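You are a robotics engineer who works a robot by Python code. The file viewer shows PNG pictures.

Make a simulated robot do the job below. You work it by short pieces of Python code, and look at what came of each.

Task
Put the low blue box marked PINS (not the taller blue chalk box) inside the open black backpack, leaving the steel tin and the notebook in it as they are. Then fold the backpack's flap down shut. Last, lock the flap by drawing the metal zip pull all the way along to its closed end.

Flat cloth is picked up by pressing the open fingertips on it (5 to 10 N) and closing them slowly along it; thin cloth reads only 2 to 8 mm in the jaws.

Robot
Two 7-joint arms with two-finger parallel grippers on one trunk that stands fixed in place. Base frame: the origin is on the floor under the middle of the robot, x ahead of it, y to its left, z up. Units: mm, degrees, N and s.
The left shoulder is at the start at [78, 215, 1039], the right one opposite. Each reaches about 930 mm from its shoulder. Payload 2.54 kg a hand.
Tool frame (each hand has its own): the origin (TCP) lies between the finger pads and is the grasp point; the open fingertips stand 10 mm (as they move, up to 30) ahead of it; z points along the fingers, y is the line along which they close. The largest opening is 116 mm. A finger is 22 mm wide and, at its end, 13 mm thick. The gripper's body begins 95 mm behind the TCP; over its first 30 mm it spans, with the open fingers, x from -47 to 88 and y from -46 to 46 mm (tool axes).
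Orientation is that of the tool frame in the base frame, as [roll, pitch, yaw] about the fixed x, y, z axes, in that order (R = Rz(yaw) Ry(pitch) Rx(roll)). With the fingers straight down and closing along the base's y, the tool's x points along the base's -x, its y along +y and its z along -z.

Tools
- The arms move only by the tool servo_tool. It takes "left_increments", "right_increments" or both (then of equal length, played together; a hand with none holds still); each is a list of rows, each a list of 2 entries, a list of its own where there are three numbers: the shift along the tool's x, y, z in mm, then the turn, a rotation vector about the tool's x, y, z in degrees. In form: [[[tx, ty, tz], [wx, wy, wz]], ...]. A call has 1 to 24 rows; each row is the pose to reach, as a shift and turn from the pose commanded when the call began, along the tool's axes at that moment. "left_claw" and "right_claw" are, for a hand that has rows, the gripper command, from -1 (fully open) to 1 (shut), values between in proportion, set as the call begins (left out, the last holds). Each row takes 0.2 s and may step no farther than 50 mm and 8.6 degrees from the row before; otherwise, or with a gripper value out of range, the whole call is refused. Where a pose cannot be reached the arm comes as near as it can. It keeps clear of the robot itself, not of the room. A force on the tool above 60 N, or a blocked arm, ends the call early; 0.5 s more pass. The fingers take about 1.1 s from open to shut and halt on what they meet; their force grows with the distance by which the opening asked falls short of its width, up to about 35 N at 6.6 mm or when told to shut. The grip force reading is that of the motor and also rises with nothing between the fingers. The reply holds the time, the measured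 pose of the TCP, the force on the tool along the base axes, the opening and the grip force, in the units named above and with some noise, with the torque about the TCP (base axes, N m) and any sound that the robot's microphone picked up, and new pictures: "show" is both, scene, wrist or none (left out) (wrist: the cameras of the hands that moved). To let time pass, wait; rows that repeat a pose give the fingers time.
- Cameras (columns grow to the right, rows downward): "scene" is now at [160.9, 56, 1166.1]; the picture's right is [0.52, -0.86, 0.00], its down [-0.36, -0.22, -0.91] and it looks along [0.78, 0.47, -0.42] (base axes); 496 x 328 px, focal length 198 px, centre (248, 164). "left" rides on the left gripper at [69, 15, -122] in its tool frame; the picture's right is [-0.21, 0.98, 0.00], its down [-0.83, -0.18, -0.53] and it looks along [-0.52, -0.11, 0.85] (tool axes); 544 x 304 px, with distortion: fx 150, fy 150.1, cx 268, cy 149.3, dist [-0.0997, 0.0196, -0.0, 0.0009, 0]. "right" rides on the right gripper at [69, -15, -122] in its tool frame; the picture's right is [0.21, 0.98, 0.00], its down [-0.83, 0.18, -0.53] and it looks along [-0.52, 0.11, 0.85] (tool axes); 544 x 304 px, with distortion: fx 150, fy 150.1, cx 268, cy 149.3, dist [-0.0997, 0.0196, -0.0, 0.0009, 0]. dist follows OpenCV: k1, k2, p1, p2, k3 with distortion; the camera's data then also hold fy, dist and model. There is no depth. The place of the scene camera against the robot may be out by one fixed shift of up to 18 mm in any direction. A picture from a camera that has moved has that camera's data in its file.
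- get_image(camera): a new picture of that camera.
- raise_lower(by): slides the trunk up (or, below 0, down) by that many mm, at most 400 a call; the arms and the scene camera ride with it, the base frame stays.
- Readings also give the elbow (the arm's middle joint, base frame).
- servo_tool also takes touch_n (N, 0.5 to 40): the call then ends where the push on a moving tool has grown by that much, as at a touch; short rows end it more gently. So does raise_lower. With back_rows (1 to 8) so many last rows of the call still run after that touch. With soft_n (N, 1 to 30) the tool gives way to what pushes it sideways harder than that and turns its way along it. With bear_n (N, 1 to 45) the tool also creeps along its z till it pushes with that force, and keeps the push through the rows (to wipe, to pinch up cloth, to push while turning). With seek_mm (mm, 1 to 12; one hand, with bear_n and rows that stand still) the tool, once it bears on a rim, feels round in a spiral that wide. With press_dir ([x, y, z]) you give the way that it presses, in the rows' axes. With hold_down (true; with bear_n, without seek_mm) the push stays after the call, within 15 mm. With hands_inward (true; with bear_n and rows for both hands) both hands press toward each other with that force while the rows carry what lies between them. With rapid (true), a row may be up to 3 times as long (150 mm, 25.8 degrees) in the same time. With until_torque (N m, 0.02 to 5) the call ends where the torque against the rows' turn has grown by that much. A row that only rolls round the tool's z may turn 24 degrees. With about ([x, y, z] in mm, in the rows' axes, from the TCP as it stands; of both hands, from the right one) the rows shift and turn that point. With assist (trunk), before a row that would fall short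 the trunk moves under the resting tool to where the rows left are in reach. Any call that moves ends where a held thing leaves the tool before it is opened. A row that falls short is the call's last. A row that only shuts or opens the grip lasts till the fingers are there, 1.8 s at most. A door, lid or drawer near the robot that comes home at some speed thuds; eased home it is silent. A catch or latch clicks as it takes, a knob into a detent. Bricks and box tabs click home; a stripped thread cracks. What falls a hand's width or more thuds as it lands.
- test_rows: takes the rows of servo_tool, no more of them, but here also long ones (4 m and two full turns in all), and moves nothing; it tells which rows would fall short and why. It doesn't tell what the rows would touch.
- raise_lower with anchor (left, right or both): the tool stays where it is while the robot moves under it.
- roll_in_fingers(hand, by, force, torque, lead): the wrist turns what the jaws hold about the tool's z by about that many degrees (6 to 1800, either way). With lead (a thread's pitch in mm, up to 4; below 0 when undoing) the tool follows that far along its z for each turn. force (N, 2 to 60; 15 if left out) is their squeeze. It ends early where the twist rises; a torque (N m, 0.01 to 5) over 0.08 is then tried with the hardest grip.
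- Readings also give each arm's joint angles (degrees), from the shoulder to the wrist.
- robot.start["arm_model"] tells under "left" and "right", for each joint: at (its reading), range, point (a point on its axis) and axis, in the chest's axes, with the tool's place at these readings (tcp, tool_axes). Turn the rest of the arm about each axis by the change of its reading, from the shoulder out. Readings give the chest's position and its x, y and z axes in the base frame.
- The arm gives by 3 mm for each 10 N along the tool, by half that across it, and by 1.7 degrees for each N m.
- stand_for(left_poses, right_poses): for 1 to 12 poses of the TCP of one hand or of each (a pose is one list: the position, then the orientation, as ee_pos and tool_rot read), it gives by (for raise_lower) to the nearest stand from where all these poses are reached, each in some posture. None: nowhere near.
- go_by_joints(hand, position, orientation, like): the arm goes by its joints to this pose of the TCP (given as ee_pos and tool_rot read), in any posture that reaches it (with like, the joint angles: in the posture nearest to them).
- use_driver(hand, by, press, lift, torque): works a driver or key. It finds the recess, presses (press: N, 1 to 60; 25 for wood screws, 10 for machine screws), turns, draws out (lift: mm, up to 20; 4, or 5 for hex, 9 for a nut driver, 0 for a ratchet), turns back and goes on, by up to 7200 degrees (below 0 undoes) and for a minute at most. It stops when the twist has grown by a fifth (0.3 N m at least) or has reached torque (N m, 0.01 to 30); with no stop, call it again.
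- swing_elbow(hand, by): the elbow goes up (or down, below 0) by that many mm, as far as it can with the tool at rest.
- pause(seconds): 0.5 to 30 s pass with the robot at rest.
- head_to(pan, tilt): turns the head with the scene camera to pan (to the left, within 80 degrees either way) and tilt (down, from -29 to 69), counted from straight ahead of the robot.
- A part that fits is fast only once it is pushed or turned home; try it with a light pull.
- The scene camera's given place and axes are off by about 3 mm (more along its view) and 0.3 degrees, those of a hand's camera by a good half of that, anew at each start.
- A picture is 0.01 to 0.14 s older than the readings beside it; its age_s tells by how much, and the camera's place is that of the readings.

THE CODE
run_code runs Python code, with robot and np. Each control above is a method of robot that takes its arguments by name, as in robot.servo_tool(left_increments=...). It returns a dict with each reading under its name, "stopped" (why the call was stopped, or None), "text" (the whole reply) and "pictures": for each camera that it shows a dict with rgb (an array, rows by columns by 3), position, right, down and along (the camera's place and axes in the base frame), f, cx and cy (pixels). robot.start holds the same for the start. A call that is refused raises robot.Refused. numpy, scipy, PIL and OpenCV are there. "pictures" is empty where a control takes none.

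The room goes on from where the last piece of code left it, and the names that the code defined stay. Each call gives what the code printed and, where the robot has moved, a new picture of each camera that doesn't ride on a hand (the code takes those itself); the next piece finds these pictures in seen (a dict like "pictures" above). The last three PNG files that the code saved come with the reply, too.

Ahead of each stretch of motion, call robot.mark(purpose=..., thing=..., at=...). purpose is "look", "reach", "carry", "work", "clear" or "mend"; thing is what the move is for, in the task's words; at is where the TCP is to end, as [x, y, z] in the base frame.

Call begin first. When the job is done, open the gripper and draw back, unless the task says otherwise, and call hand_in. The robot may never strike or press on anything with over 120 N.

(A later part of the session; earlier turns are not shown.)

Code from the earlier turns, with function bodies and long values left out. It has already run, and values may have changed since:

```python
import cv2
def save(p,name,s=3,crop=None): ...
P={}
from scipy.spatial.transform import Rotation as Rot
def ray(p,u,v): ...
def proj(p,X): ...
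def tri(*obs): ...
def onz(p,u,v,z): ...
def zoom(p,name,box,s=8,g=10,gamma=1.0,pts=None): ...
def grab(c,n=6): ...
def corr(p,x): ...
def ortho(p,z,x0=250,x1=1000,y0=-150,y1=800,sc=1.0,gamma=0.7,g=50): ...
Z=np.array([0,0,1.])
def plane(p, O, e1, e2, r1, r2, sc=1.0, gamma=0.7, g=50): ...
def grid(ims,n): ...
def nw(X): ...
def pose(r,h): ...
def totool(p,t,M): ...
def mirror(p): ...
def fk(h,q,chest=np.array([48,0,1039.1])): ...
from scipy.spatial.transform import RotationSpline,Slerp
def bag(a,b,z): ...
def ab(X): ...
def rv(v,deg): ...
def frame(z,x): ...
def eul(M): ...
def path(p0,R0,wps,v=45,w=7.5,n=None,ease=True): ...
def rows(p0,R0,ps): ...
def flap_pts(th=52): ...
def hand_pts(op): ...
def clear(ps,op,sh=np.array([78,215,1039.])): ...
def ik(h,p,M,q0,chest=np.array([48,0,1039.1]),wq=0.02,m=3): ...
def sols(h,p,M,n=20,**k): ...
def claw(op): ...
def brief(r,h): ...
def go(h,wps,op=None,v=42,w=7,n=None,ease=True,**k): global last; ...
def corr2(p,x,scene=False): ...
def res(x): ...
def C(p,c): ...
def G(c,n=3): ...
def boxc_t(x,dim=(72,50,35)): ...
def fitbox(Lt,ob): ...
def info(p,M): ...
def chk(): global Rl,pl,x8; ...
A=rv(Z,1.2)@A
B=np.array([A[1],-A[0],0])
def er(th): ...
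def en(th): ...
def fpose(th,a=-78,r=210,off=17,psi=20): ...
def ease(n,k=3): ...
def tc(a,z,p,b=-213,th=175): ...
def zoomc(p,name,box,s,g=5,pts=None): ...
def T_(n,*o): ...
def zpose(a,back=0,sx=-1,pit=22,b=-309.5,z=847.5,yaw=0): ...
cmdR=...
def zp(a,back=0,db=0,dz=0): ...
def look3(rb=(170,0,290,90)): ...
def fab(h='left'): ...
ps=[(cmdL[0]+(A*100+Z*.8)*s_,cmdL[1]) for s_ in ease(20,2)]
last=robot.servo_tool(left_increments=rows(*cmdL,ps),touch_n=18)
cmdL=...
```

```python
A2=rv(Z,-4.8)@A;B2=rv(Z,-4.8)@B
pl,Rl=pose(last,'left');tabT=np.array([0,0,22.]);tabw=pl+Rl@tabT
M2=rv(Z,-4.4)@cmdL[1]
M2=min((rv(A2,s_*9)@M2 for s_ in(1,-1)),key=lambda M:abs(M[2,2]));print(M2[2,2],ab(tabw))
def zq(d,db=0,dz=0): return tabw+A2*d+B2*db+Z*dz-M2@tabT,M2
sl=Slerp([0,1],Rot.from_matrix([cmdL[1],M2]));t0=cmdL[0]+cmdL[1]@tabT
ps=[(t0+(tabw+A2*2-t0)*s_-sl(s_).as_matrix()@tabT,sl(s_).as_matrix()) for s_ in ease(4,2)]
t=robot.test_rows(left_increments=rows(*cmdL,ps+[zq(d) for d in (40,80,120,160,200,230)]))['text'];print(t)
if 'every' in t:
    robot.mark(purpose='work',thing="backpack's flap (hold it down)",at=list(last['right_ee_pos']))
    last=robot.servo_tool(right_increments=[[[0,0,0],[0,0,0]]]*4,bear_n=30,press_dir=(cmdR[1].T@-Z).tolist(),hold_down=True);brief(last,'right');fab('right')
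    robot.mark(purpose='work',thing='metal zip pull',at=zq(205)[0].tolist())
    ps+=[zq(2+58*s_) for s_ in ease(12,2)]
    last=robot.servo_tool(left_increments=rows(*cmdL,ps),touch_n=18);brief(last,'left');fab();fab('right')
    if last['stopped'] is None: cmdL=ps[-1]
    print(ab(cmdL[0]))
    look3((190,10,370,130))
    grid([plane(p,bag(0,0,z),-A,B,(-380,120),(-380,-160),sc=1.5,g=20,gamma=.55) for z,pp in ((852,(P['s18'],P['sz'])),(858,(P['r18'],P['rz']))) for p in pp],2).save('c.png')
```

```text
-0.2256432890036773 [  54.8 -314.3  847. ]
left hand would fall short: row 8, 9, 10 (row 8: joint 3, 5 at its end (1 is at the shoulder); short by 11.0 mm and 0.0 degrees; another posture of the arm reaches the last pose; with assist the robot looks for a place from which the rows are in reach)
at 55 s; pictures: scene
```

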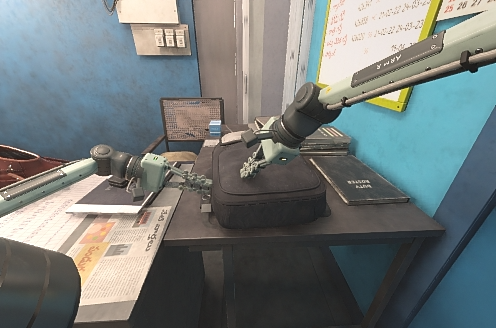

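```python
ql=np.array(last['left_joint angles'])
for yaw,dp in ((-4.4,0),(-4.4,4),(-2,4),(0,4),(0,7),(3,7),(3,10)):
    M2=rv(Z,-4.4)@zpose(0,0,-1,pit=22-dp,yaw=-6+4.4+yaw)[1]
    pp=[zq(d) for d in (2,30,60,90,120,140,160,180,200,215,230)]
    t=robot.test_rows(left_increments=rows(*cmdL,pp))['text']
    q=ql
    for p,M in pp: q,e=ik('left',p,M,q,m=1)
    print(yaw,dp,t[:130],q,round(e,1),fk('left',q)[2][3])
```

```text
-4.4 0 left hand would fall short: row 9, 10, 11 (row 9: joint 3, 5 at its end (1 is at the shoulder); short by 21.0 mm and 0.0 degrees;  [ 133.2   91.3 -146.    57.6  163.   -68.7   -2.5] 31.9 [  91.7  565.1 1029.3]
-4.4 4 left hand would fall short: row 8, 9, 10, 11 (row 8: joint 3, 5 at its end (1 is at the shoulder); short by 16.0 mm and 0.0 degree [ 135.4   94.3 -146.    59.6  163.   -67.7   -3.2] 39.4 [  79.1  564.8 1016.7]
-2 4 left hand would fall short: row 8, 9, 10, 11 (row 8: joint 3, 5 at its end (1 is at the shoulder); short by 6.0 mm and 0.0 degrees [ 135.8   95.1 -146.    60.3  163.   -66.    -3.2] 33.5 [  75.9  564.6 1013.2]
0 4 left hand would fall short: row 9, 10, 11 (row 9: joint 3, 5 at its end (1 is at the shoulder); short by 17.0 mm and 0.0 degrees;  [ 136.    95.8 -146.    61.   163.   -64.6   -3.3] 28.6 [  73.3  564.3 1010.4]
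0 7 left hand would fall short: row 8, 9, 10, 11 (row 8: joint 3, 5 at its end (1 is at the shoulder); short by 7.0 mm and 0.0 degrees [ 137.7   98.1 -146.    62.3  163.   -64.    -3.8] 34.1 [ 64.6 563.1 999.9]
3 7 left hand would fall short: row 9, 10, 11 (row 9: joint 3, 5 at its end (1 is at the shoulder); short by 14.0 mm and 0.0 degrees;  [ 138.    99.  -146.    63.4  163.   -61.7   -4. ] 26.7 [ 60.9 562.4 995.4]
3 10 left hand would fall short: row 9, 10, 11 (row 9: joint 1, 3 at its end (1 is at the shoulder); short by 14.0 mm and 0.0 degrees;  [ 139.7  101.4 -146.    64.6  163.   -61.2   -4.4] 32.0 [ 53.1 560.3 984.2]
at 55 s; pictures: scene
```

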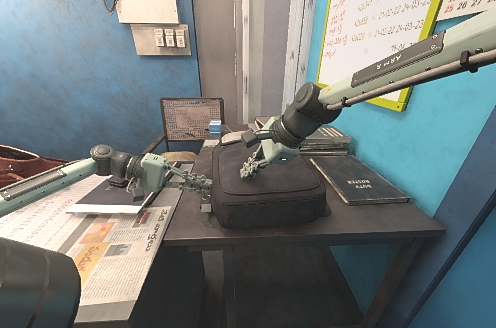

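```python
qr=np.array(last['right_joint angles']);pr,Rr=pose(last,'right')
for dp in (0,5):
  M2=rv(Z,-4.4)@zpose(0,0,-1,pit=22-dp,yaw=-4)[1]
  for dz in (-50,-80,-110,-140):
    q=ql;q2=qr;zmin=1e9
    for s_ in np.linspace(0,1,5):
        ch=np.array([48,0,1039.1+dz*s_]);q,e=ik('left',pl,Rl,q,chest=ch,m=1);q2,e2=ik('right',pr,Rr,q2,chest=ch,m=1)
    o=[]
    for d in (2,30,60,90,120,140,160,180,200,215,230):
        q,e=ik('left',*zq(d),q,chest=ch,m=1);o.append(round(e));zmin=min(zmin,fk('left',q,ch)[2][3][2])
    print(dp,dz,o,q,'elbow zmin %.0f'%zmin,'right',q2,round(e2,1))
print(robot.stand_for(left_poses=[np.r_[zq(d)[0],eul(M2)].tolist() for d in (0,120,230)])['text'])
```

```text
0 -50 [0, 0, 0, 0, 0, 0, 0, 0, 0, 0, 0] [ 63.3  84.6 -68.1  45.6 160.1 -79.3   0.3] elbow zmin 893 right [ 131.4  -19.2 -123.    70.3   -6.6   35.5  -99.2] 0.0
0 -80 [0, 0, 0, 0, 0, 0, 0, 0, 0, 0, 0] [ 101.7   85.4 -107.5   46.3  163.   -79.6    1.8] elbow zmin 869 right [ 133.6  -18.7 -121.9   68.4   -6.1   39.1  -98.3] 0.0
0 -110 [0, 0, 0, 0, 0, 0, 0, 0, 0, 0, 0] [ 115.3   85.1 -116.9   46.3  160.4  -81.     5.4] elbow zmin 845 right [ 135.5  -18.4 -120.9   65.9   -5.6   42.8  -97.5] 0.0
0 -140 [0, 0, 0, 0, 0, 0, 0, 0, 0, 0, 0] [ 114.4   84.8 -109.4   45.7  155.2  -83.1    9.8] elbow zmin 821 right [ 137.2  -18.4 -120.    62.8   -5.1   46.8  -96.7] 0.0
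5 -50 [0, 0, 0, 0, 0, 0, 0, 0, 5, 14, 23] [ 140.2   93.1 -146.    57.   163.   -71.    -0.1] elbow zmin 876 right [ 131.4  -19.2 -123.    70.3   -6.6   35.5  -99.2] 0.0
5 -80 [0, 0, 0, 0, 0, 0, 0, 0, 0, 7, 17] [ 142.4   91.3 -146.    54.8  163.   -73.8    2. ] elbow zmin 853 right [ 133.6  -18.7 -121.9   68.4   -6.1   39.1  -98.3] 0.0
5 -110 [0, 0, 0, 0, 0, 0, 0, 0, 0, 1, 0] [ 73.7  85.6 -72.4  45.5 161.  -81.7   3.9] elbow zmin 830 right [ 135.5  -18.4 -120.9   65.9   -5.6   42.8  -97.5] 0.0
5 -140 [0, 0, 0, 0, 0, 0, 0, 0, 0, 0, 0] [ 112.1   85.4 -110.9   45.3  163.   -82.3    5.7] elbow zmin 807 right [ 137.2  -18.4 -120.    62.8   -5.1   46.8  -96.7] 0.0
by: -100.0
at 55 s; pictures: scene
```

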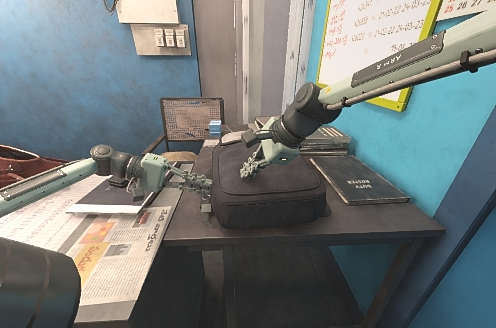

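```python
M2=rv(Z,-4.4)@zpose(0,0,-1,pit=18,yaw=-4)[1]
sl=Slerp([0,1],Rot.from_matrix([cmdL[1],M2]));t0=cmdL[0]+cmdL[1]@tabT
ps=[(t0+(tabw+A2*8-t0)*s_-sl(s_).as_matrix()@tabT,sl(s_).as_matrix()) for s_ in (.4,.8,1)]
ps+=[zq(8+52*s_) for s_ in np.linspace(0,1,12)[1:]]
t=robot.test_rows(left_increments=rows(*cmdL,ps))['text'];print(t)
if 'every' in t:
    robot.mark(purpose='work',thing="backpack's flap (hold it down)",at=list(last['right_ee_pos']))
    last=robot.servo_tool(right_increments=[[[0,0,0],[0,0,0]]]*4,bear_n=30,press_dir=(cmdR[1].T@-Z).tolist(),hold_down=True);brief(last,'right');fab('right')
    robot.mark(purpose='work',thing='metal zip pull',at=zq(205)[0].tolist())
    last=robot.servo_tool(left_increments=rows(*cmdL,ps),touch_n=18);brief(last,'left');fab();fab('right')
    if last['stopped'] is None: cmdL=ps[-1]
    print(ab(cmdL[0]),eul(cmdL[1]))
    look3((190,10,370,130))
    grid([plane(p,bag(0,0,z),-A,B,(-380,120),(-380,-160),sc=1.5,g=20,gamma=.55) for z,pp in ((852,(P['s18'],P['sz'])),(858,(P['r18'],P['rz']))) for p in pp],2).save('c.png')
```

```text
every row is in reach
t 56.2 stopped None pos [474.7, 357.6, 911.5] ab [   5.  -213.   911.5] rot [144.1, -19.6, 154.6] F [-2.7, 1.9, 28.4] T [0.28, -0.1, -0.01] w 0.0 28.8 q [126.3, -20.2, -125.2, 72.0, -7.9, 29.7, -101.2] elb [345.4, -77.4, 1224.4]
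right F a,b,z [ 0.2 -3.3 28.4] ['right_still pressing with: 30']
t 59.4 stopped None pos [436.8, 513.2, 853.6] ab [ 115.9 -328.6  853.6] rot [-107.8, -0.8, -130.9] F [0.7, -3.5, -0.1] T [0.14, -0.04, -0.23] w 10.1 35.2 q [129.4, 120.8, -125.6, 94.3, 140.4, -63.6, 11.5] elb [-41.8, 524.3, 924.0]
left F a,b,z [-2.6  2.5 -0.1] ['right_still pressing with: 30']
right F a,b,z [ 0.  -4.4 29.8] ['right_still pressing with: 30']
[ 117.6 -329.9  853.8] [-108.    -1.2 -130.5]
at 59 s; pictures: scene, a.png, b.png, c.png
```

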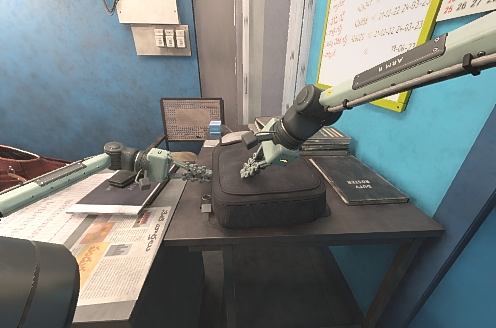

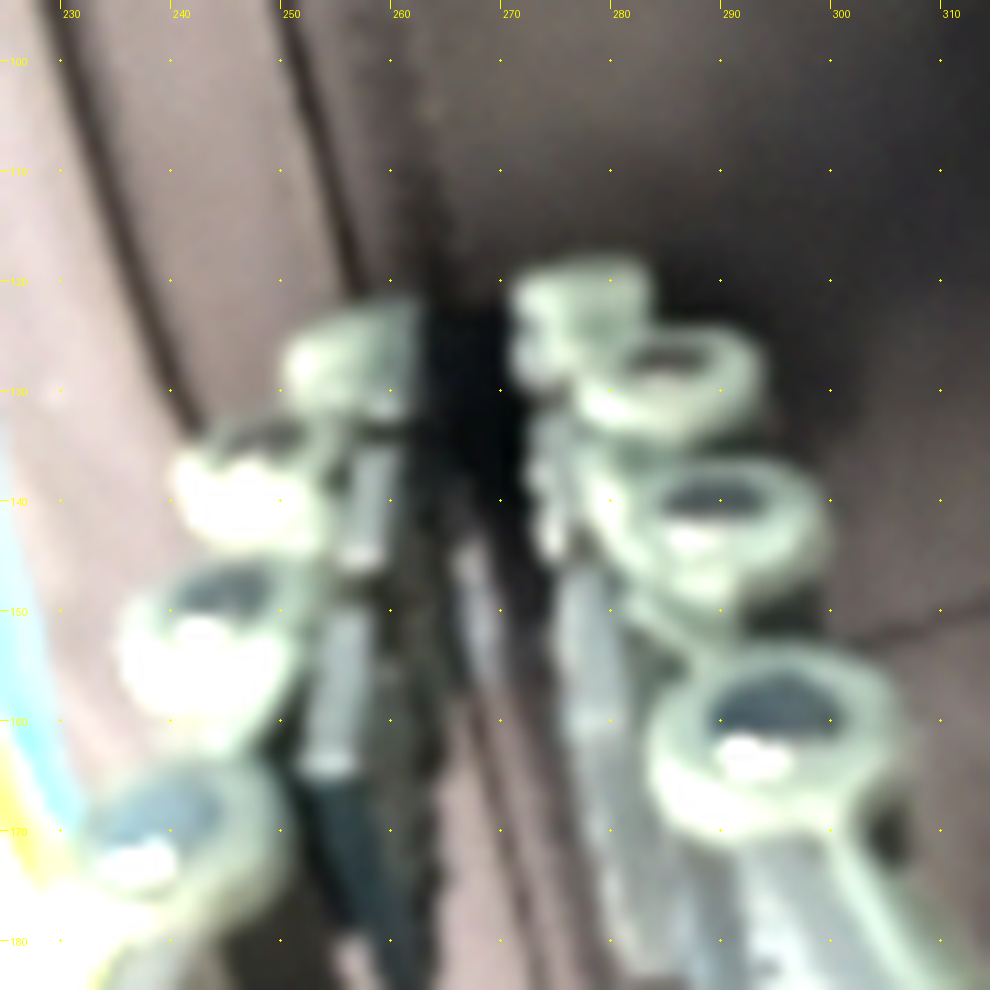

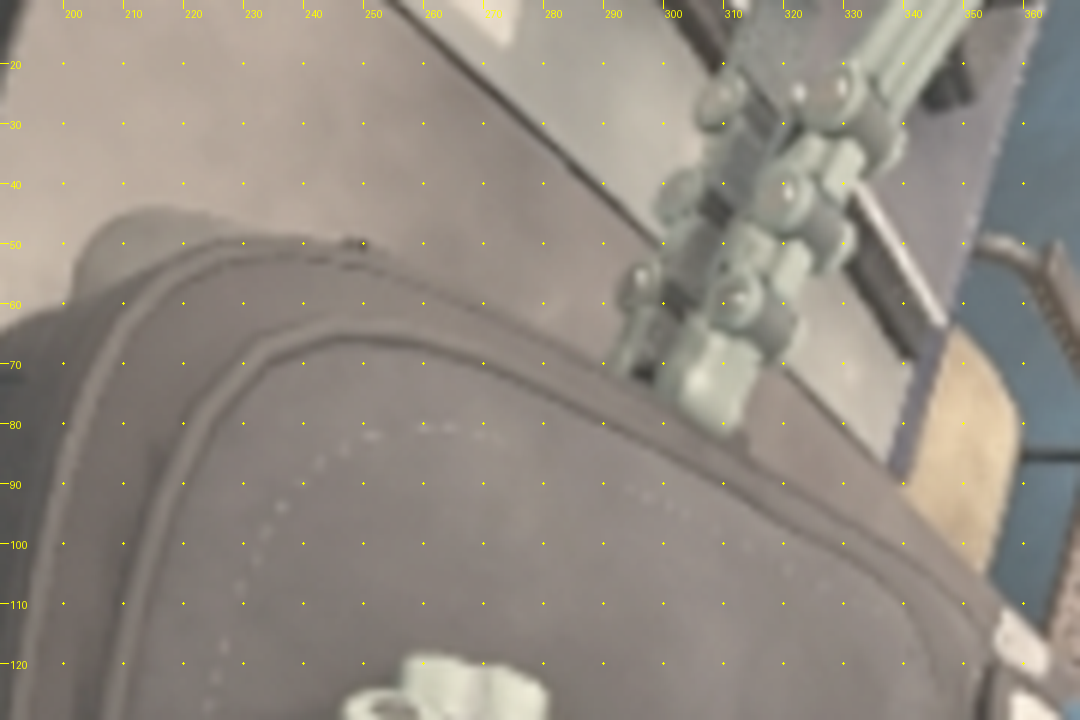

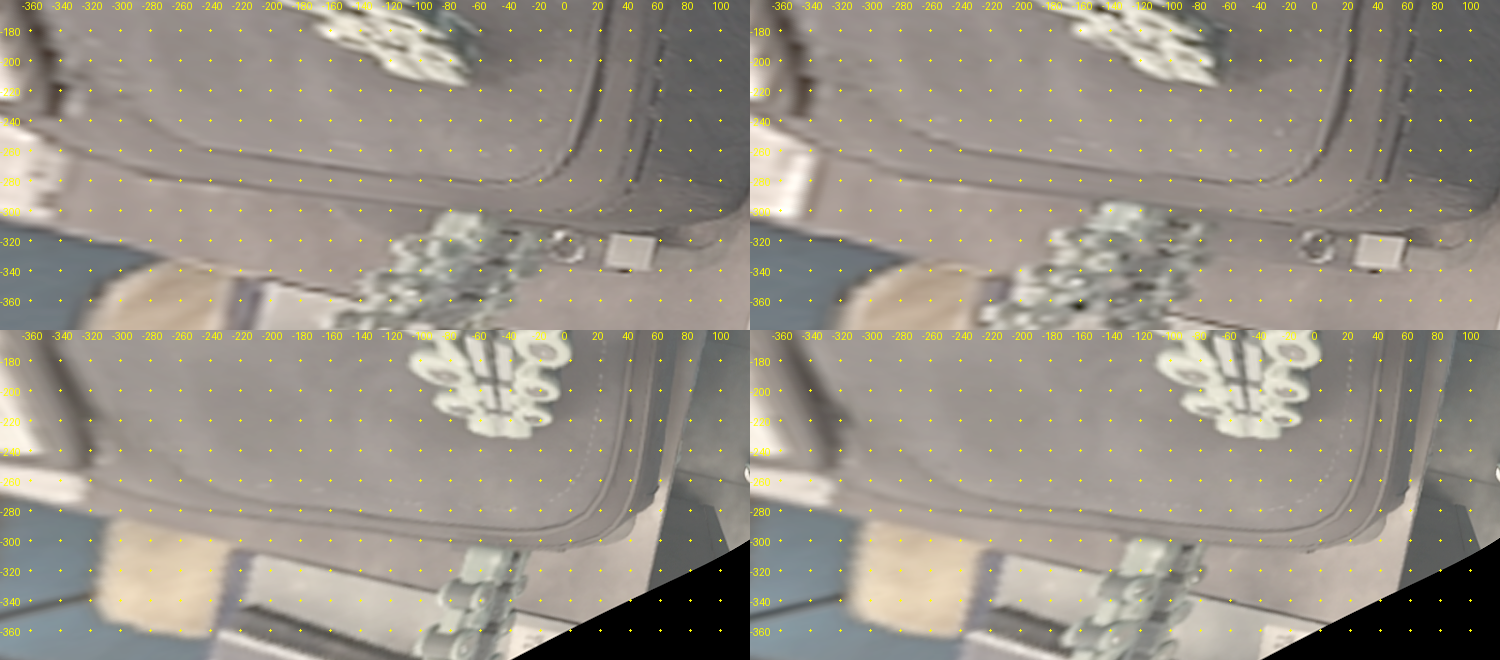

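```python
ql=np.array(last['left_joint angles'])
ds=list(range(70,235,10))
print(robot.test_rows(left_increments=rows(*cmdL,[zq(d,db=0.5) for d in ds]))['text'])
for d0 in (60,100,130):
  for dz in (-100,-130,-160):
    q=ql;zmin=1e9
    for d in range(60,d0+1,10): q,e=ik('left',*zq(d),q,m=1)
    qa=q
    for s_ in np.linspace(0,1,6):
        ch=np.array([48,0,1039.1+dz*s_]);q,e=ik('left',*zq(d0),q,chest=ch,m=1)
    o=[];qb=q
    for d in range(d0,225,10):
        q,e=ik('left',*zq(d),q,chest=ch,m=1);o.append(round(e));zmin=min(zmin,fk('left',q,ch)[2][3][2])
    print(d0,dz,qa,qb,o,q,'elbow zmin %.0f'%zmin)
```

```text
left hand would fall short: row 12, 13, 14, 15, 16, 17 (row 12: joint 3, 5 at its end (1 is at the shoulder); short by 7.0 mm and 0.0 degrees; another posture of the arm reaches the last pose; with assist the robot looks for a place from which the rows are in reach)
60 -100 [ 129.1  121.  -125.1   94.4  140.3  -63.6   12. ] [ 126.2  118.  -109.9   97.4  138.5  -67.9   25.8] [0, 0, 0, 0, 0, 0, 0, 0, 0, 0, 0, 0, 0, 0, 0, 0, 0] [ 80.7  88.1 -82.7  50.2 163.  -78.9   3.1] elbow zmin 847
60 -130 [ 129.1  121.  -125.1   94.4  140.3  -63.6   12. ] [ 126.   116.6 -105.8   97.4  138.   -69.5   29.9] [0, 0, 0, 0, 0, 0, 0, 0, 0, 0, 0, 0, 0, 0, 0, 0, 0] [ 124.2   87.8 -123.2   50.2  161.7  -79.9    6.2] elbow zmin 823
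60 -160 [ 129.1  121.  -125.1   94.4  140.3  -63.6   12. ] [ 126.2  114.9 -101.9   96.9  137.5  -71.3   33.8] [0, 0, 0, 0, 0, 0, 0, 0, 0, 0, 0, 0, 0, 0, 0, 0, 0] [ 123.3   87.3 -116.3   49.5  157.4  -81.8   10.6] elbow zmin 799
100 -100 [ 133.5  115.1 -129.9   84.9  143.6  -65.9    8.7] [ 130.7  112.7 -114.5   87.9  139.8  -70.4   22.6] [0, 0, 0, 0, 0, 0, 0, 0, 0, 0, 0, 0, 0] [ 80.8  88.1 -82.8  50.2 163.  -78.9   3.1] elbow zmin 856
100 -130 [ 133.5  115.1 -129.9   84.9  143.6  -65.9    8.7] [ 130.8  111.4 -110.7   87.9  138.9  -72.1   26.7] [0, 0, 0, 0, 0, 0, 0, 0, 0, 0, 0, 0, 0] [ 127.3   87.7 -126.7   50.2  162.1  -79.9    6.1] elbow zmin 832
100 -160 [ 133.5  115.1 -129.9   84.9  143.6  -65.9    8.7] [ 131.2  109.8 -107.1   87.4  138.   -73.9   30.5] [0, 0, 0, 0, 0, 0, 0, 0, 0, 0, 0, 0, 0] [ 126.9   87.2 -120.4   49.5  157.9  -81.7   10.4] elbow zmin 808
130 -100 [ 137.5  110.3 -135.5   77.   147.3  -67.7    5.4] [ 134.9  108.4 -119.4   80.2  141.5  -72.3   19.7] [0, 0, 0, 0, 0, 0, 0, 0, 0, 0] [ 80.9  88.1 -82.9  50.2 163.  -78.9   3.1] elbow zmin 866
130 -130 [ 137.5  110.3 -135.5   77.   147.3  -67.7    5.4] [ 135.2  107.2 -115.7   80.2  140.1  -74.1   23.7] [0, 0, 0, 0, 0, 0, 0, 0, 0, 0] [ 130.5   87.6 -130.1   50.2  162.5  -79.8    5.9] elbow zmin 842
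130 -160 [ 137.5  110.3 -135.5   77.   147.3  -67.7    5.4] [ 135.8  105.7 -112.4   79.7  138.9  -75.9   27.5] [0, 0, 0, 0, 0, 0, 0, 0, 0, 0] [ 130.5   87.1 -124.4   49.5  158.3  -81.6   10.2] elbow zmin 819
at 59 s; pictures: scene
```

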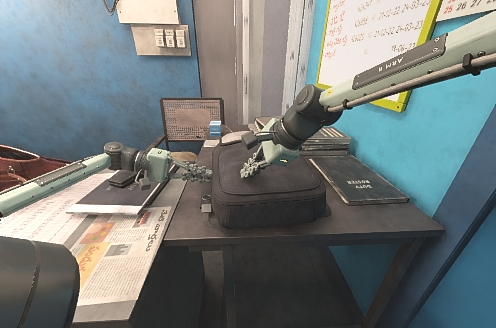

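```python
ps=[zq(60+90*s_,db=1.0*s_) for s_ in ease(19,2)]
last=robot.servo_tool(left_increments=rows(*cmdL,ps),touch_n=10);brief(last,'left');fab();fab('right')
if last['stopped'] is None: cmdL=ps[-1]
print(ab(cmdL[0]),eul(cmdL[1]))
look3((230,30,390,140));save(P['lz'],'c.png')
```

```text
t 63.5 stopped None pos [494.2, 582.0, 854.0] ab [ 204.7 -317.2  854. ] rot [-108.1, -0.8, -131.2] F [4.6, -5.9, 1.1] T [0.09, 0.04, -0.19] w 10.1 35.3 q [140.7, 105.7, -142.1, 71.2, 152.3, -68.6, 1.5] elb [35.7, 556.1, 963.1]
left F a,b,z [-2.5  7.   1.1] ['right_still pressing with: 30']
right F a,b,z [-0.5 -3.8 30.3] ['right_still pressing with: 30']
[ 207.2 -321.4  853.8] [-108.    -1.2 -130.5]
at 63 s; pictures: scene, a.png, b.png, c.png
```

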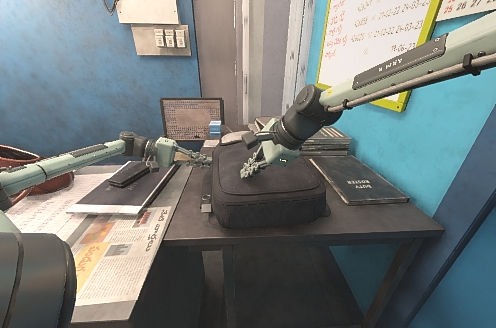

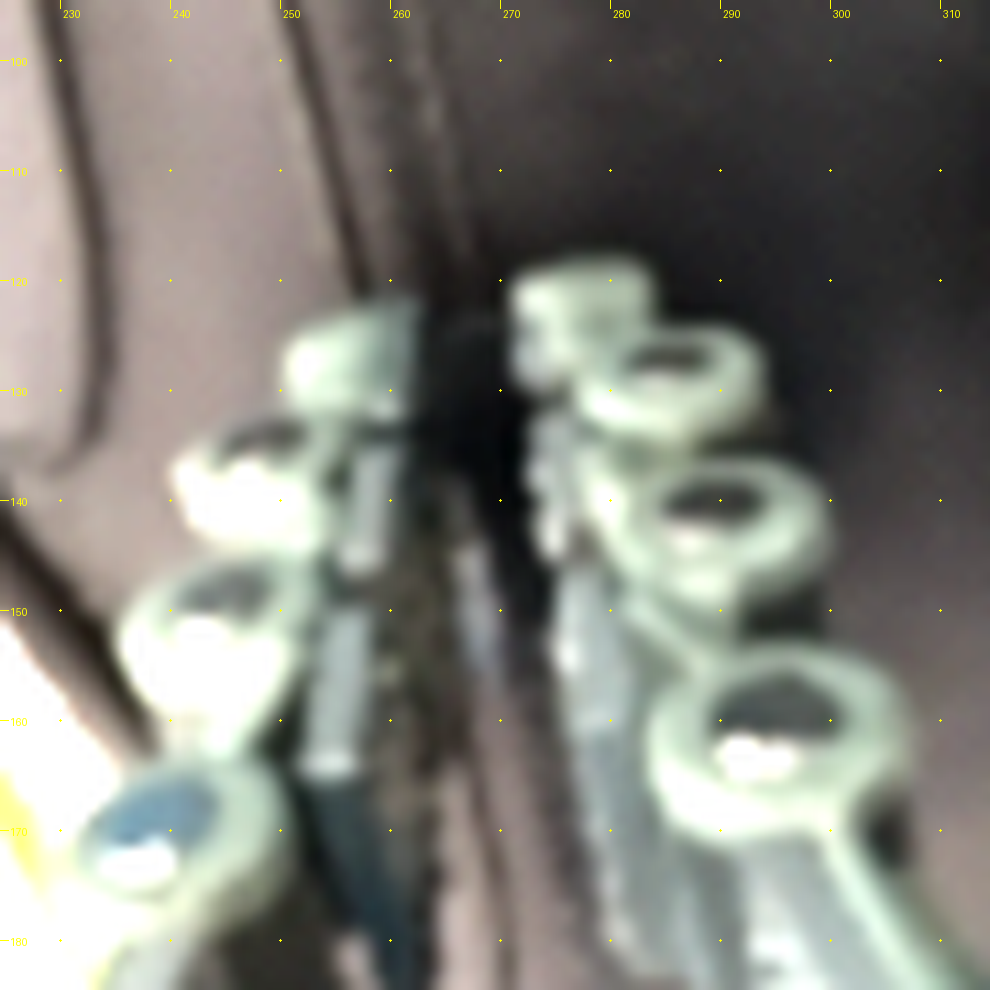

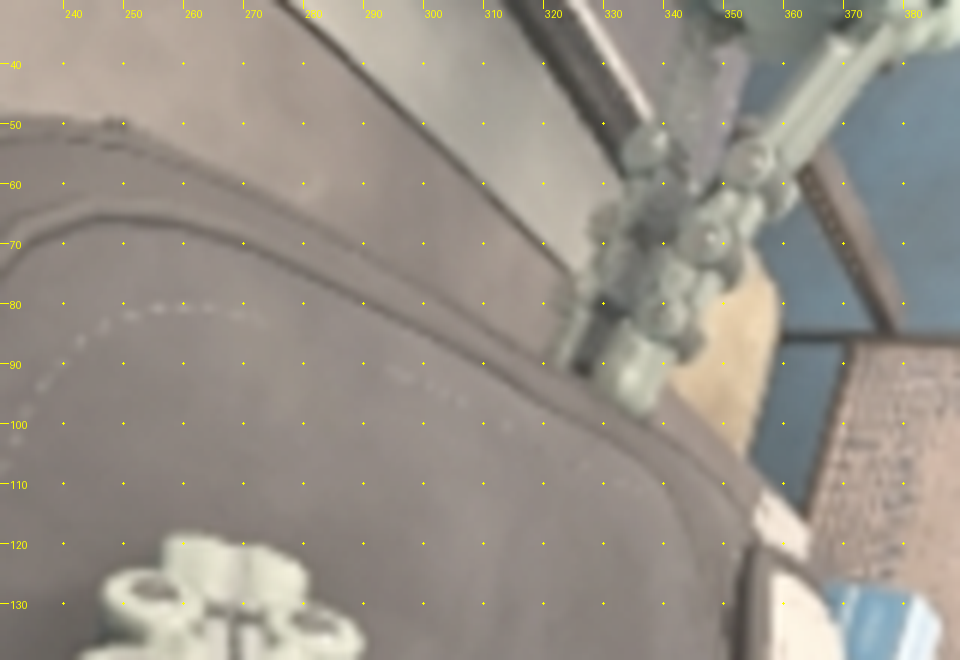

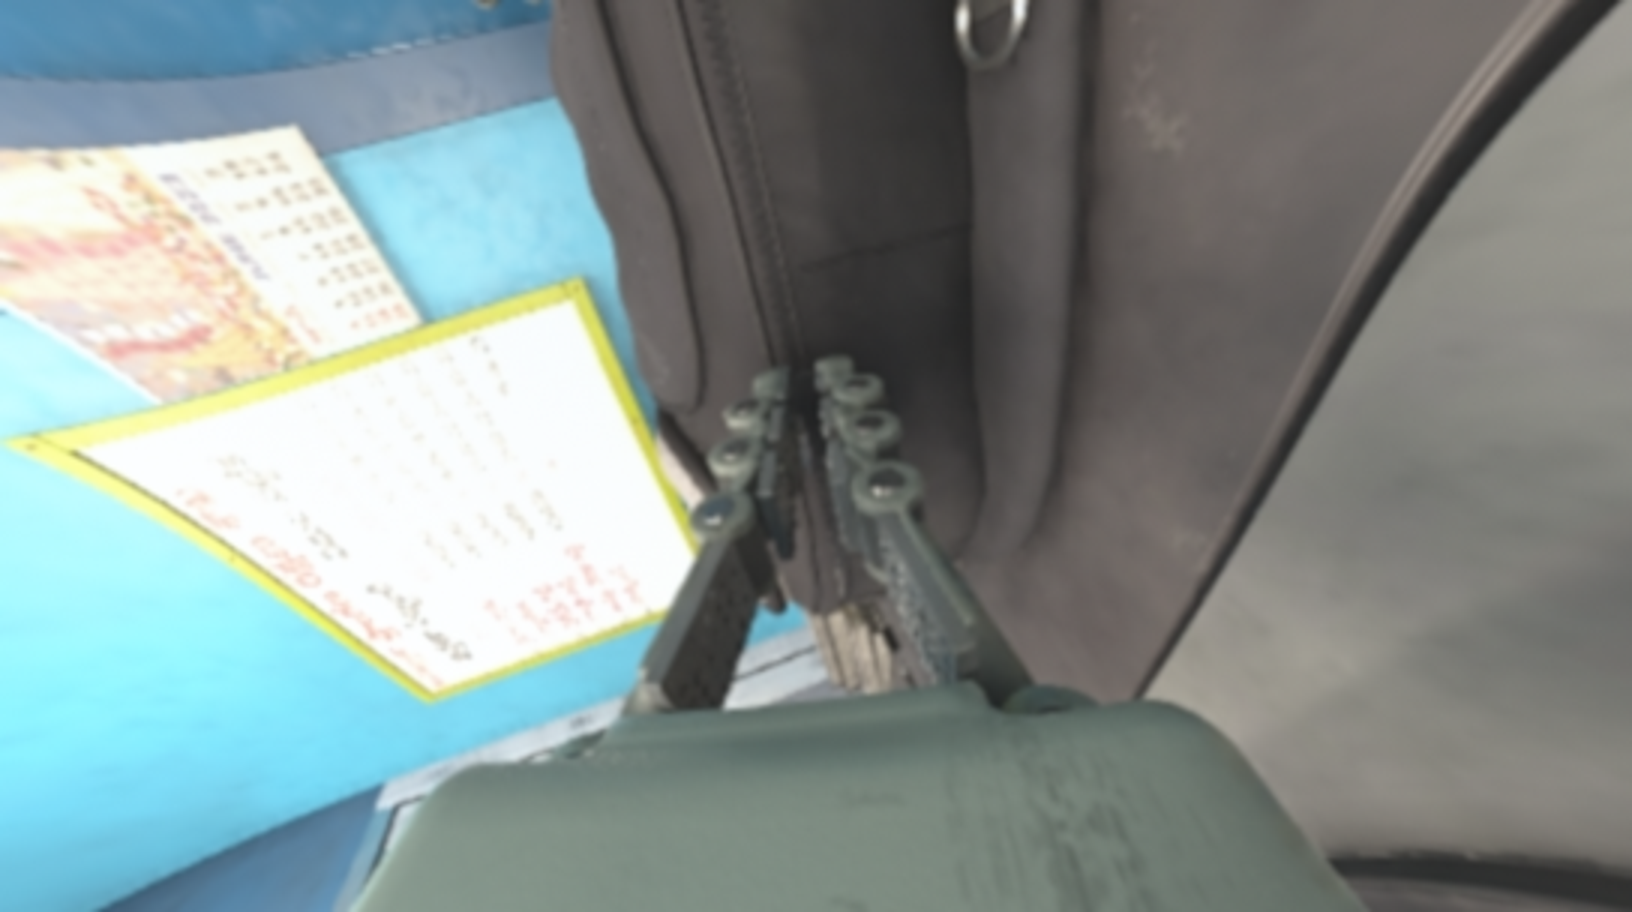

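```python
last=robot.raise_lower(by=-105,anchor='both');brief(last,'left');brief(last,'right');fab();fab('right');print(last['chest position'])
pl,Rl=pose(last,'left');A3=rv(Z,-7)@A;B3=rv(Z,-7)@B
print(robot.test_rows(left_increments=rows(pl,Rl,[(pl+A3*d+B3*3,Rl) for d in range(5,90,5)]))['text'])
```

```text
t 65.8 stopped None pos [494.0, 583.8, 854.5] ab [ 206.1 -318.3  854.5] rot [-108.1, -0.8, -130.9] F [2.9, -5.3, -0.2] T [0.09, 0.0, 0.01] w 10.1 34.7 q [138.3, 104.7, -124.2, 74.6, 143.6, -73.4, 17.1] elb [38.4, 558.3, 874.8]
t 65.8 stopped None pos [474.6, 357.1, 911.3] ab [   4.5 -212.8  911.3] rot [143.9, -19.7, 154.5] F [-1.8, 3.1, 25.9] T [0.36, -0.09, 0.12] w 0.0 29.7 q [134.4, -18.2, -121.0, 66.7, -5.9, 40.9, -98.0] elb [318.9, -89.2, 1159.4]
left F a,b,z [-2.9  5.3 -0.2] ['right_still pressing with: 30']
right F a,b,z [ 1.6 -3.2 25.9] ['right_still pressing with: 30']
[46.0, -0.6, 935.8]
every row is in reach
at 66 s; pictures: scene
```

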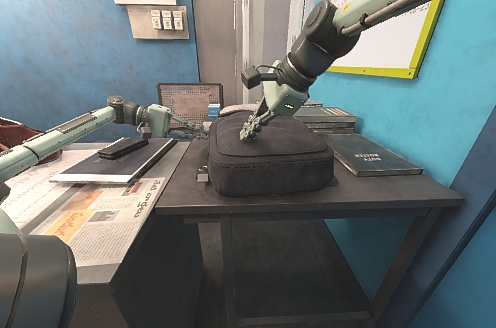

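```python
P['s19']=G('scene');P['r19']=G('right')
ps=[(cmdL[0]+A3*d+B3*min(2.5,d/4),cmdL[1]) for d in np.arange(4,81,4)]
last=robot.servo_tool(left_increments=rows(*cmdL,ps),touch_n=6);brief(last,'left');fab();fab('right')
look3((230,30,390,140));save(P['lz'],'c.png')
```

```text
t 70.0 stopped stopped in row 19 (left hand): the force on the tool changed by as much as was asked; the commanded pose now lies on the row's line, as far along as the tool got pos [534.8, 635.5, 853.7] ab [ 271.7 -311.7  853.7] rot [-107.8, -0.8, -130.8] F [0.0, -0.2, 2.0] T [0.2, 0.04, -0.18] w 10.1 34.8 q [106.0, 88.3, -109.1, 51.9, 164.5, -77.7, 2.6] elb [110.4, 565.6, 938.9]
left F a,b,z [-0.2  0.1  2. ] ['right_still pressing with: 30']
right F a,b,z [ 3.5 -4.  27.1] ['right_still pressing with: 30']
at 70 s; pictures: scene, a.png, b.png, c.png
```

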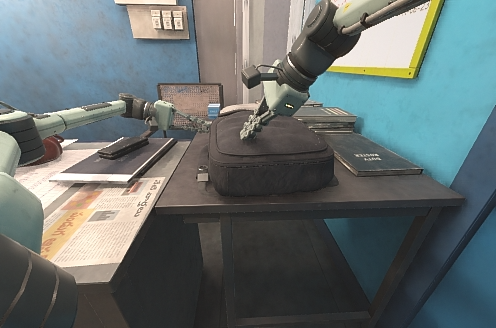

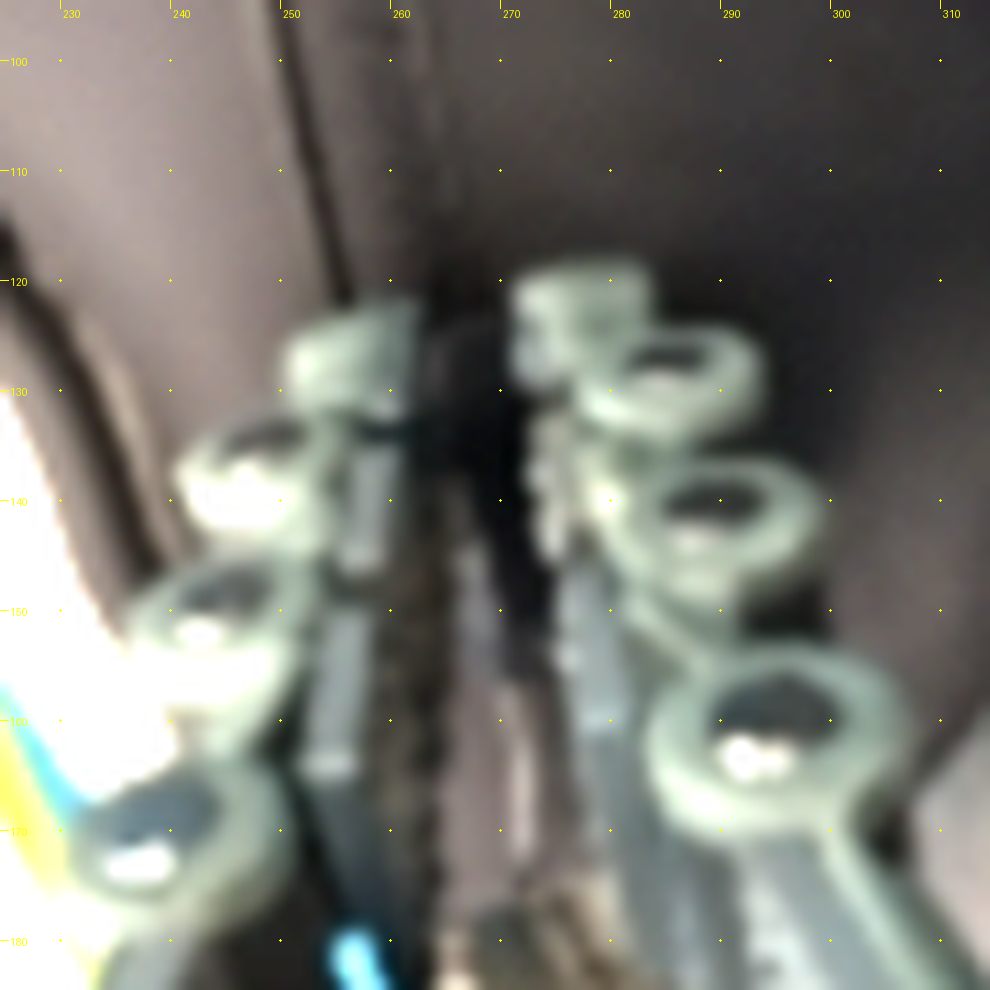

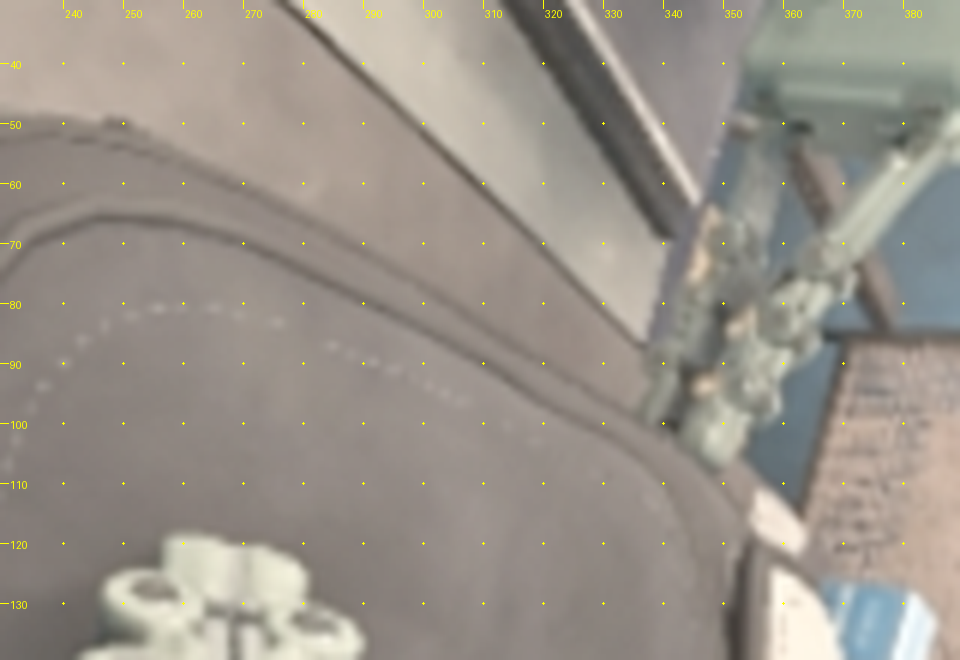

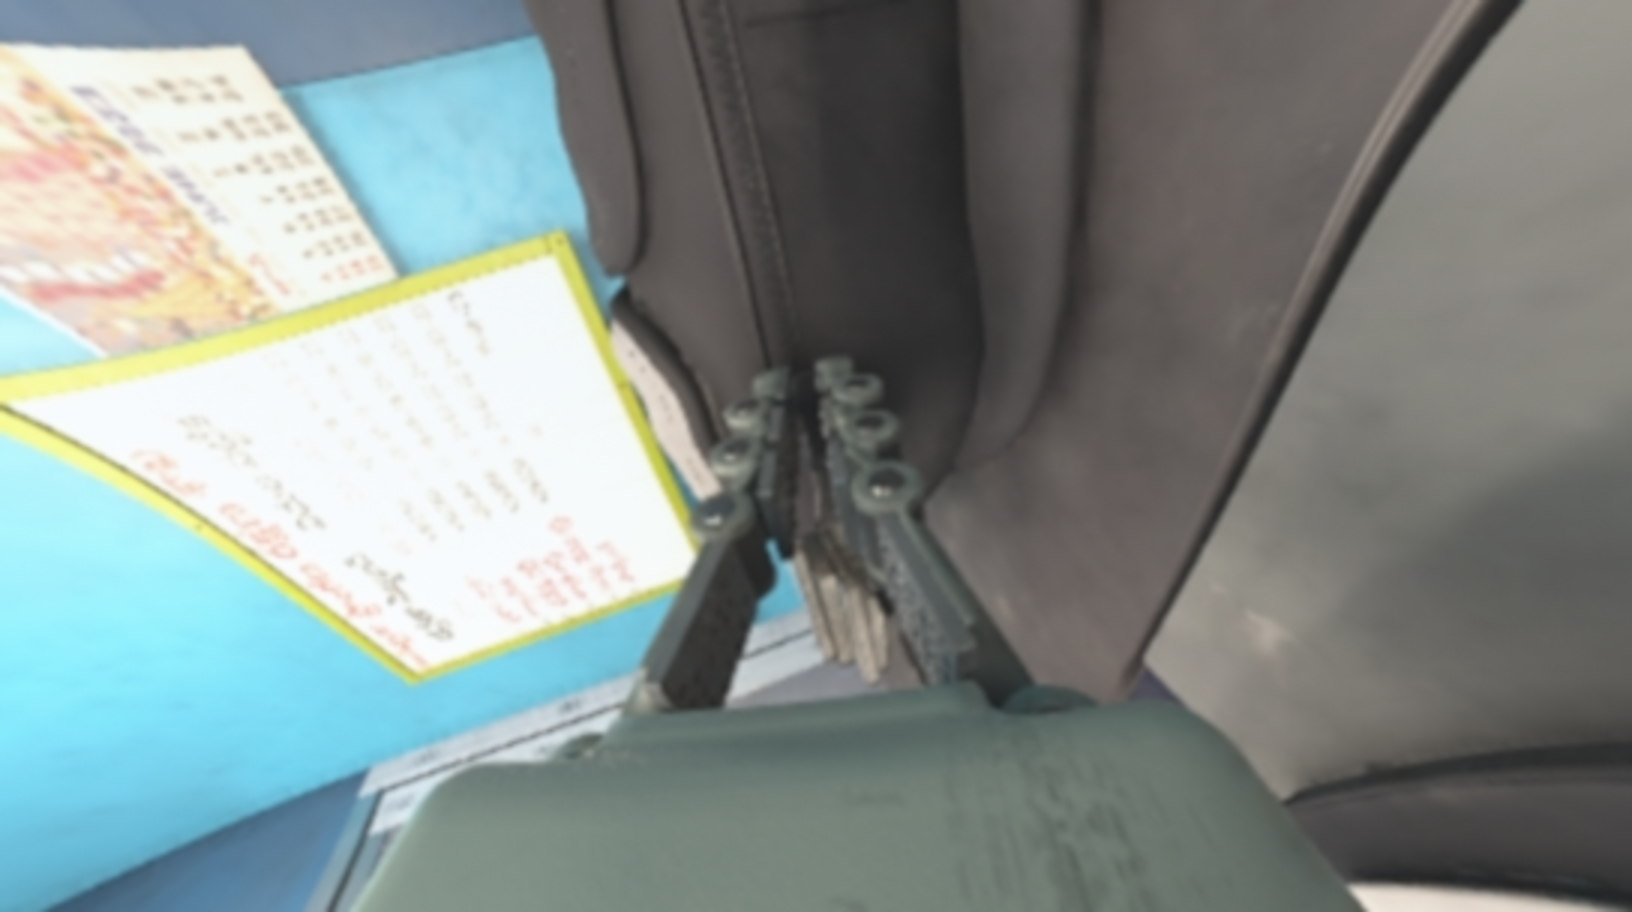

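```python
pl,Rl=pose(last,'left');pend=pl.copy();lz0=P['lz']
ps=[(pl+A3*d,Rl) for d in (2,4,6,6,6)]
last=robot.servo_tool(left_increments=rows(pl,Rl,ps));brief(last,'left');fab();fab('right');cmdL=ps[-1]
F=np.array(last['left_mean force']);print('mean along',F@A3,'moved',(np.array(last['left_ee_pos'])-pl)@A3)
lz1=G('left',8)
g=lambda p:cv2.cvtColor(p['rgb'],cv2.COLOR_RGB2GRAY).astype(np.float32)[60:160,190:236]
print(cv2.phaseCorrelate(g(lz0),g(lz1)))
zoomc(lz0,'a.png',(190,60,330,230),6,g=10);zoomc(lz1,'b.png',(190,60,330,230),6,g=10)
```

```text
t 71.2 stopped None pos [536.5, 636.3, 853.1] ab [ 273.3 -310.7  853.1] rot [-108.1, -0.9, -131.3] F [-6.4, -7.2, -0.7] T [0.07, -0.03, -0.33] w 10.1 34.8 q [104.7, 87.4, -108.3, 50.3, 164.9, -78.8, 2.3] elb [110.1, 560.9, 935.0]
left F a,b,z [-9.5 -1.5 -0.7] ['right_still pressing with: 30']
right F a,b,z [ 1.9 -2.8 29.8] ['right_still pressing with: 30']
mean along -12.450623198705033 moved 1.6987161023716062
((-0.08205484089018711, -0.05577107345923338), 0.9748467334111531)
at 71 s; pictures: scene, a.png, b.png
```

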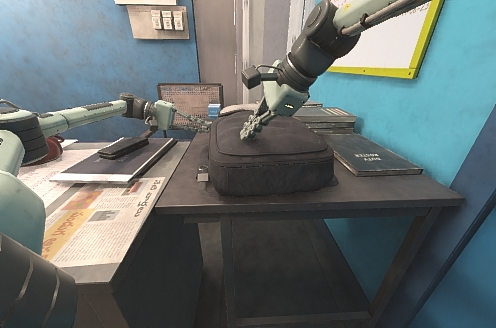

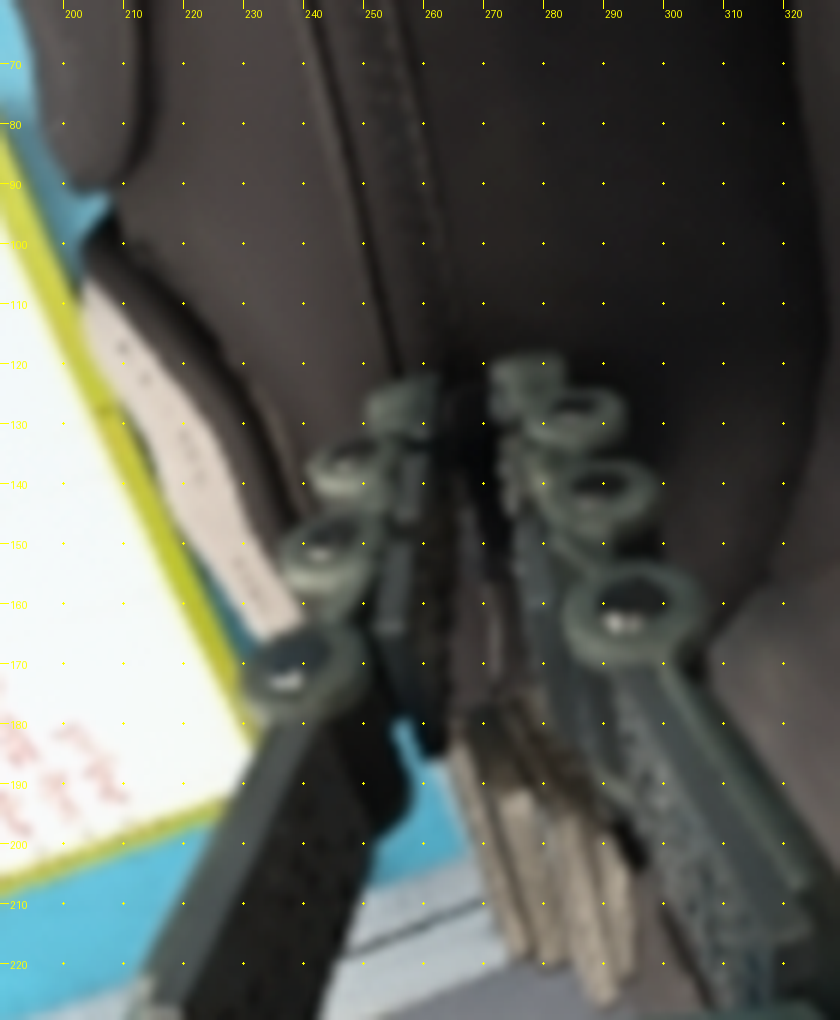

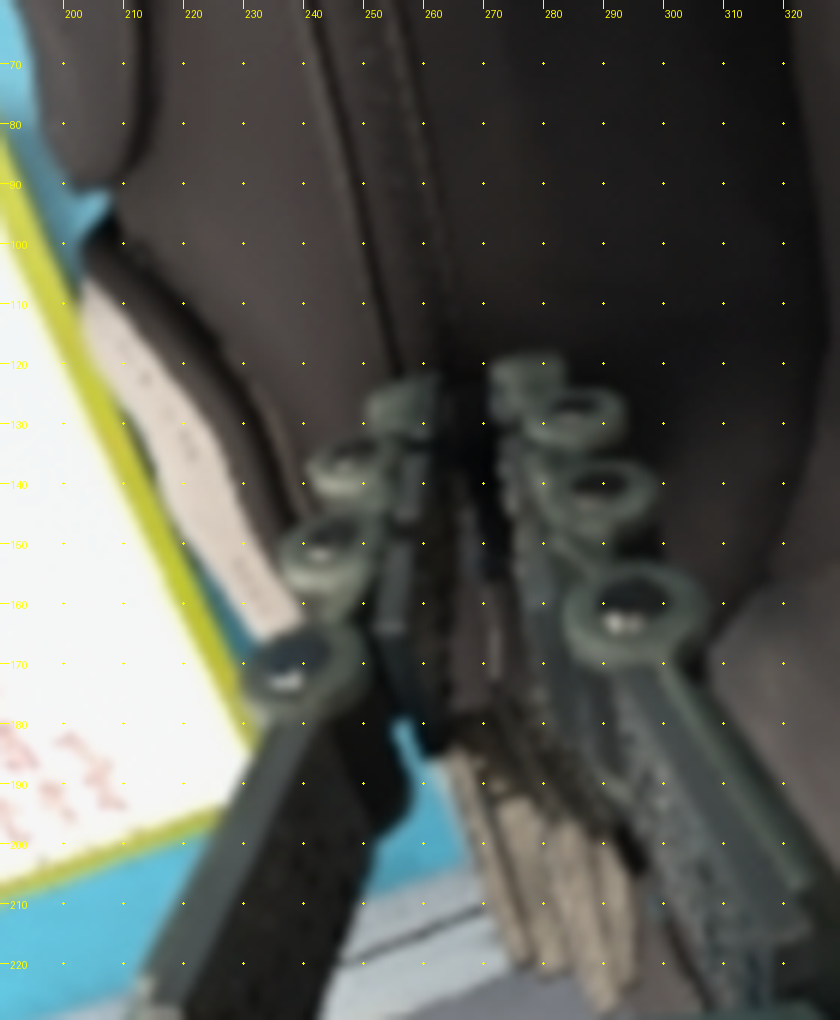

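```python
rel=(pend+A3*2.5,Rl)
Mu=max((rv(A3,s_*14)@Rl for s_ in(1,-1)),key=lambda M:abs(M[2,2]))
Mu1=Slerp([0,1],Rot.from_matrix([Rl,Mu]))(.3).as_matrix()
psL=path(*rel,[(rel[0]-Rl[:,2]*24,Mu1),(rel[0]-Rl[:,2]*50+Z*75-A3*35,Mu)],n=8)
pr,Rr=pose(last,'right')
psR=path(pr,Rr,[(pr+Z*35,Rr),(pr+Z*95-A*55+B*25,Rr)],n=8)
t=robot.test_rows(left_increments=rows(*cmdL,psL),right_increments=rows(pr,Rr,psR))['text'];print(t)
if 'every' in t:
    robot.mark(purpose='clear',thing='metal zip pull',at=psL[-1][0].tolist())
    last=robot.servo_tool(left_increments=rows(*cmdL,[rel]*3),left_claw=claw(26));brief(last,'left')
    last=robot.servo_tool(left_increments=rows(*rel,psL),right_increments=rows(pr,Rr,psR));brief(last,'left');brief(last,'right');fab()
    P['rz']=G('right',4);P['sz']=G('scene',4);P['lz']=G('left',10)
    save(P['lz'],'a.png');save(P['rz'],'b.png');save(P['sz'],'c.png')
```

```text
every row is in reach
t 72.7 stopped None pos [538.6, 639.6, 853.5] ab [ 277.2 -310.7  853.5] rot [-107.9, -0.9, -130.6] F [0.1, -0.2, -0.8] T [0.01, 0.0, -0.02] w 25.6 0.1 q [104.5, 87.8, -108.1, 50.8, 164.8, -77.9, 2.6] elb [109.8, 562.7, 935.5]
t 75.4 stopped None pos [479.4, 641.6, 943.2] ab [ 247.  -361.7  943.2] rot [-121.9, -1.3, -130.1] F [-0.5, -0.5, 0.2] T [0.02, -0.06, 0.03] w 25.6 0.1 q [118.8, 91.0, -90.9, 57.0, 129.8, -92.7, 26.9] elb [88.8, 564.7, 939.3]
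t 75.4 stopped None pos [466.2, 301.0, 987.2] ab [ -47.3 -189.8  987.2] rot [146.1, -19.6, 154.2] F [-0.2, 0.1, -0.7] T [-0.02, -0.02, 0.01] w 0.0 28.6 q [140.2, -8.9, -116.4, 70.1, -9.5, 50.7, -94.3] elb [305.2, -142.2, 1192.1]
left F a,b,z [-0.7 -0.2  0.2] []
at 75 s; pictures: scene, a.png, b.png, c.png
```

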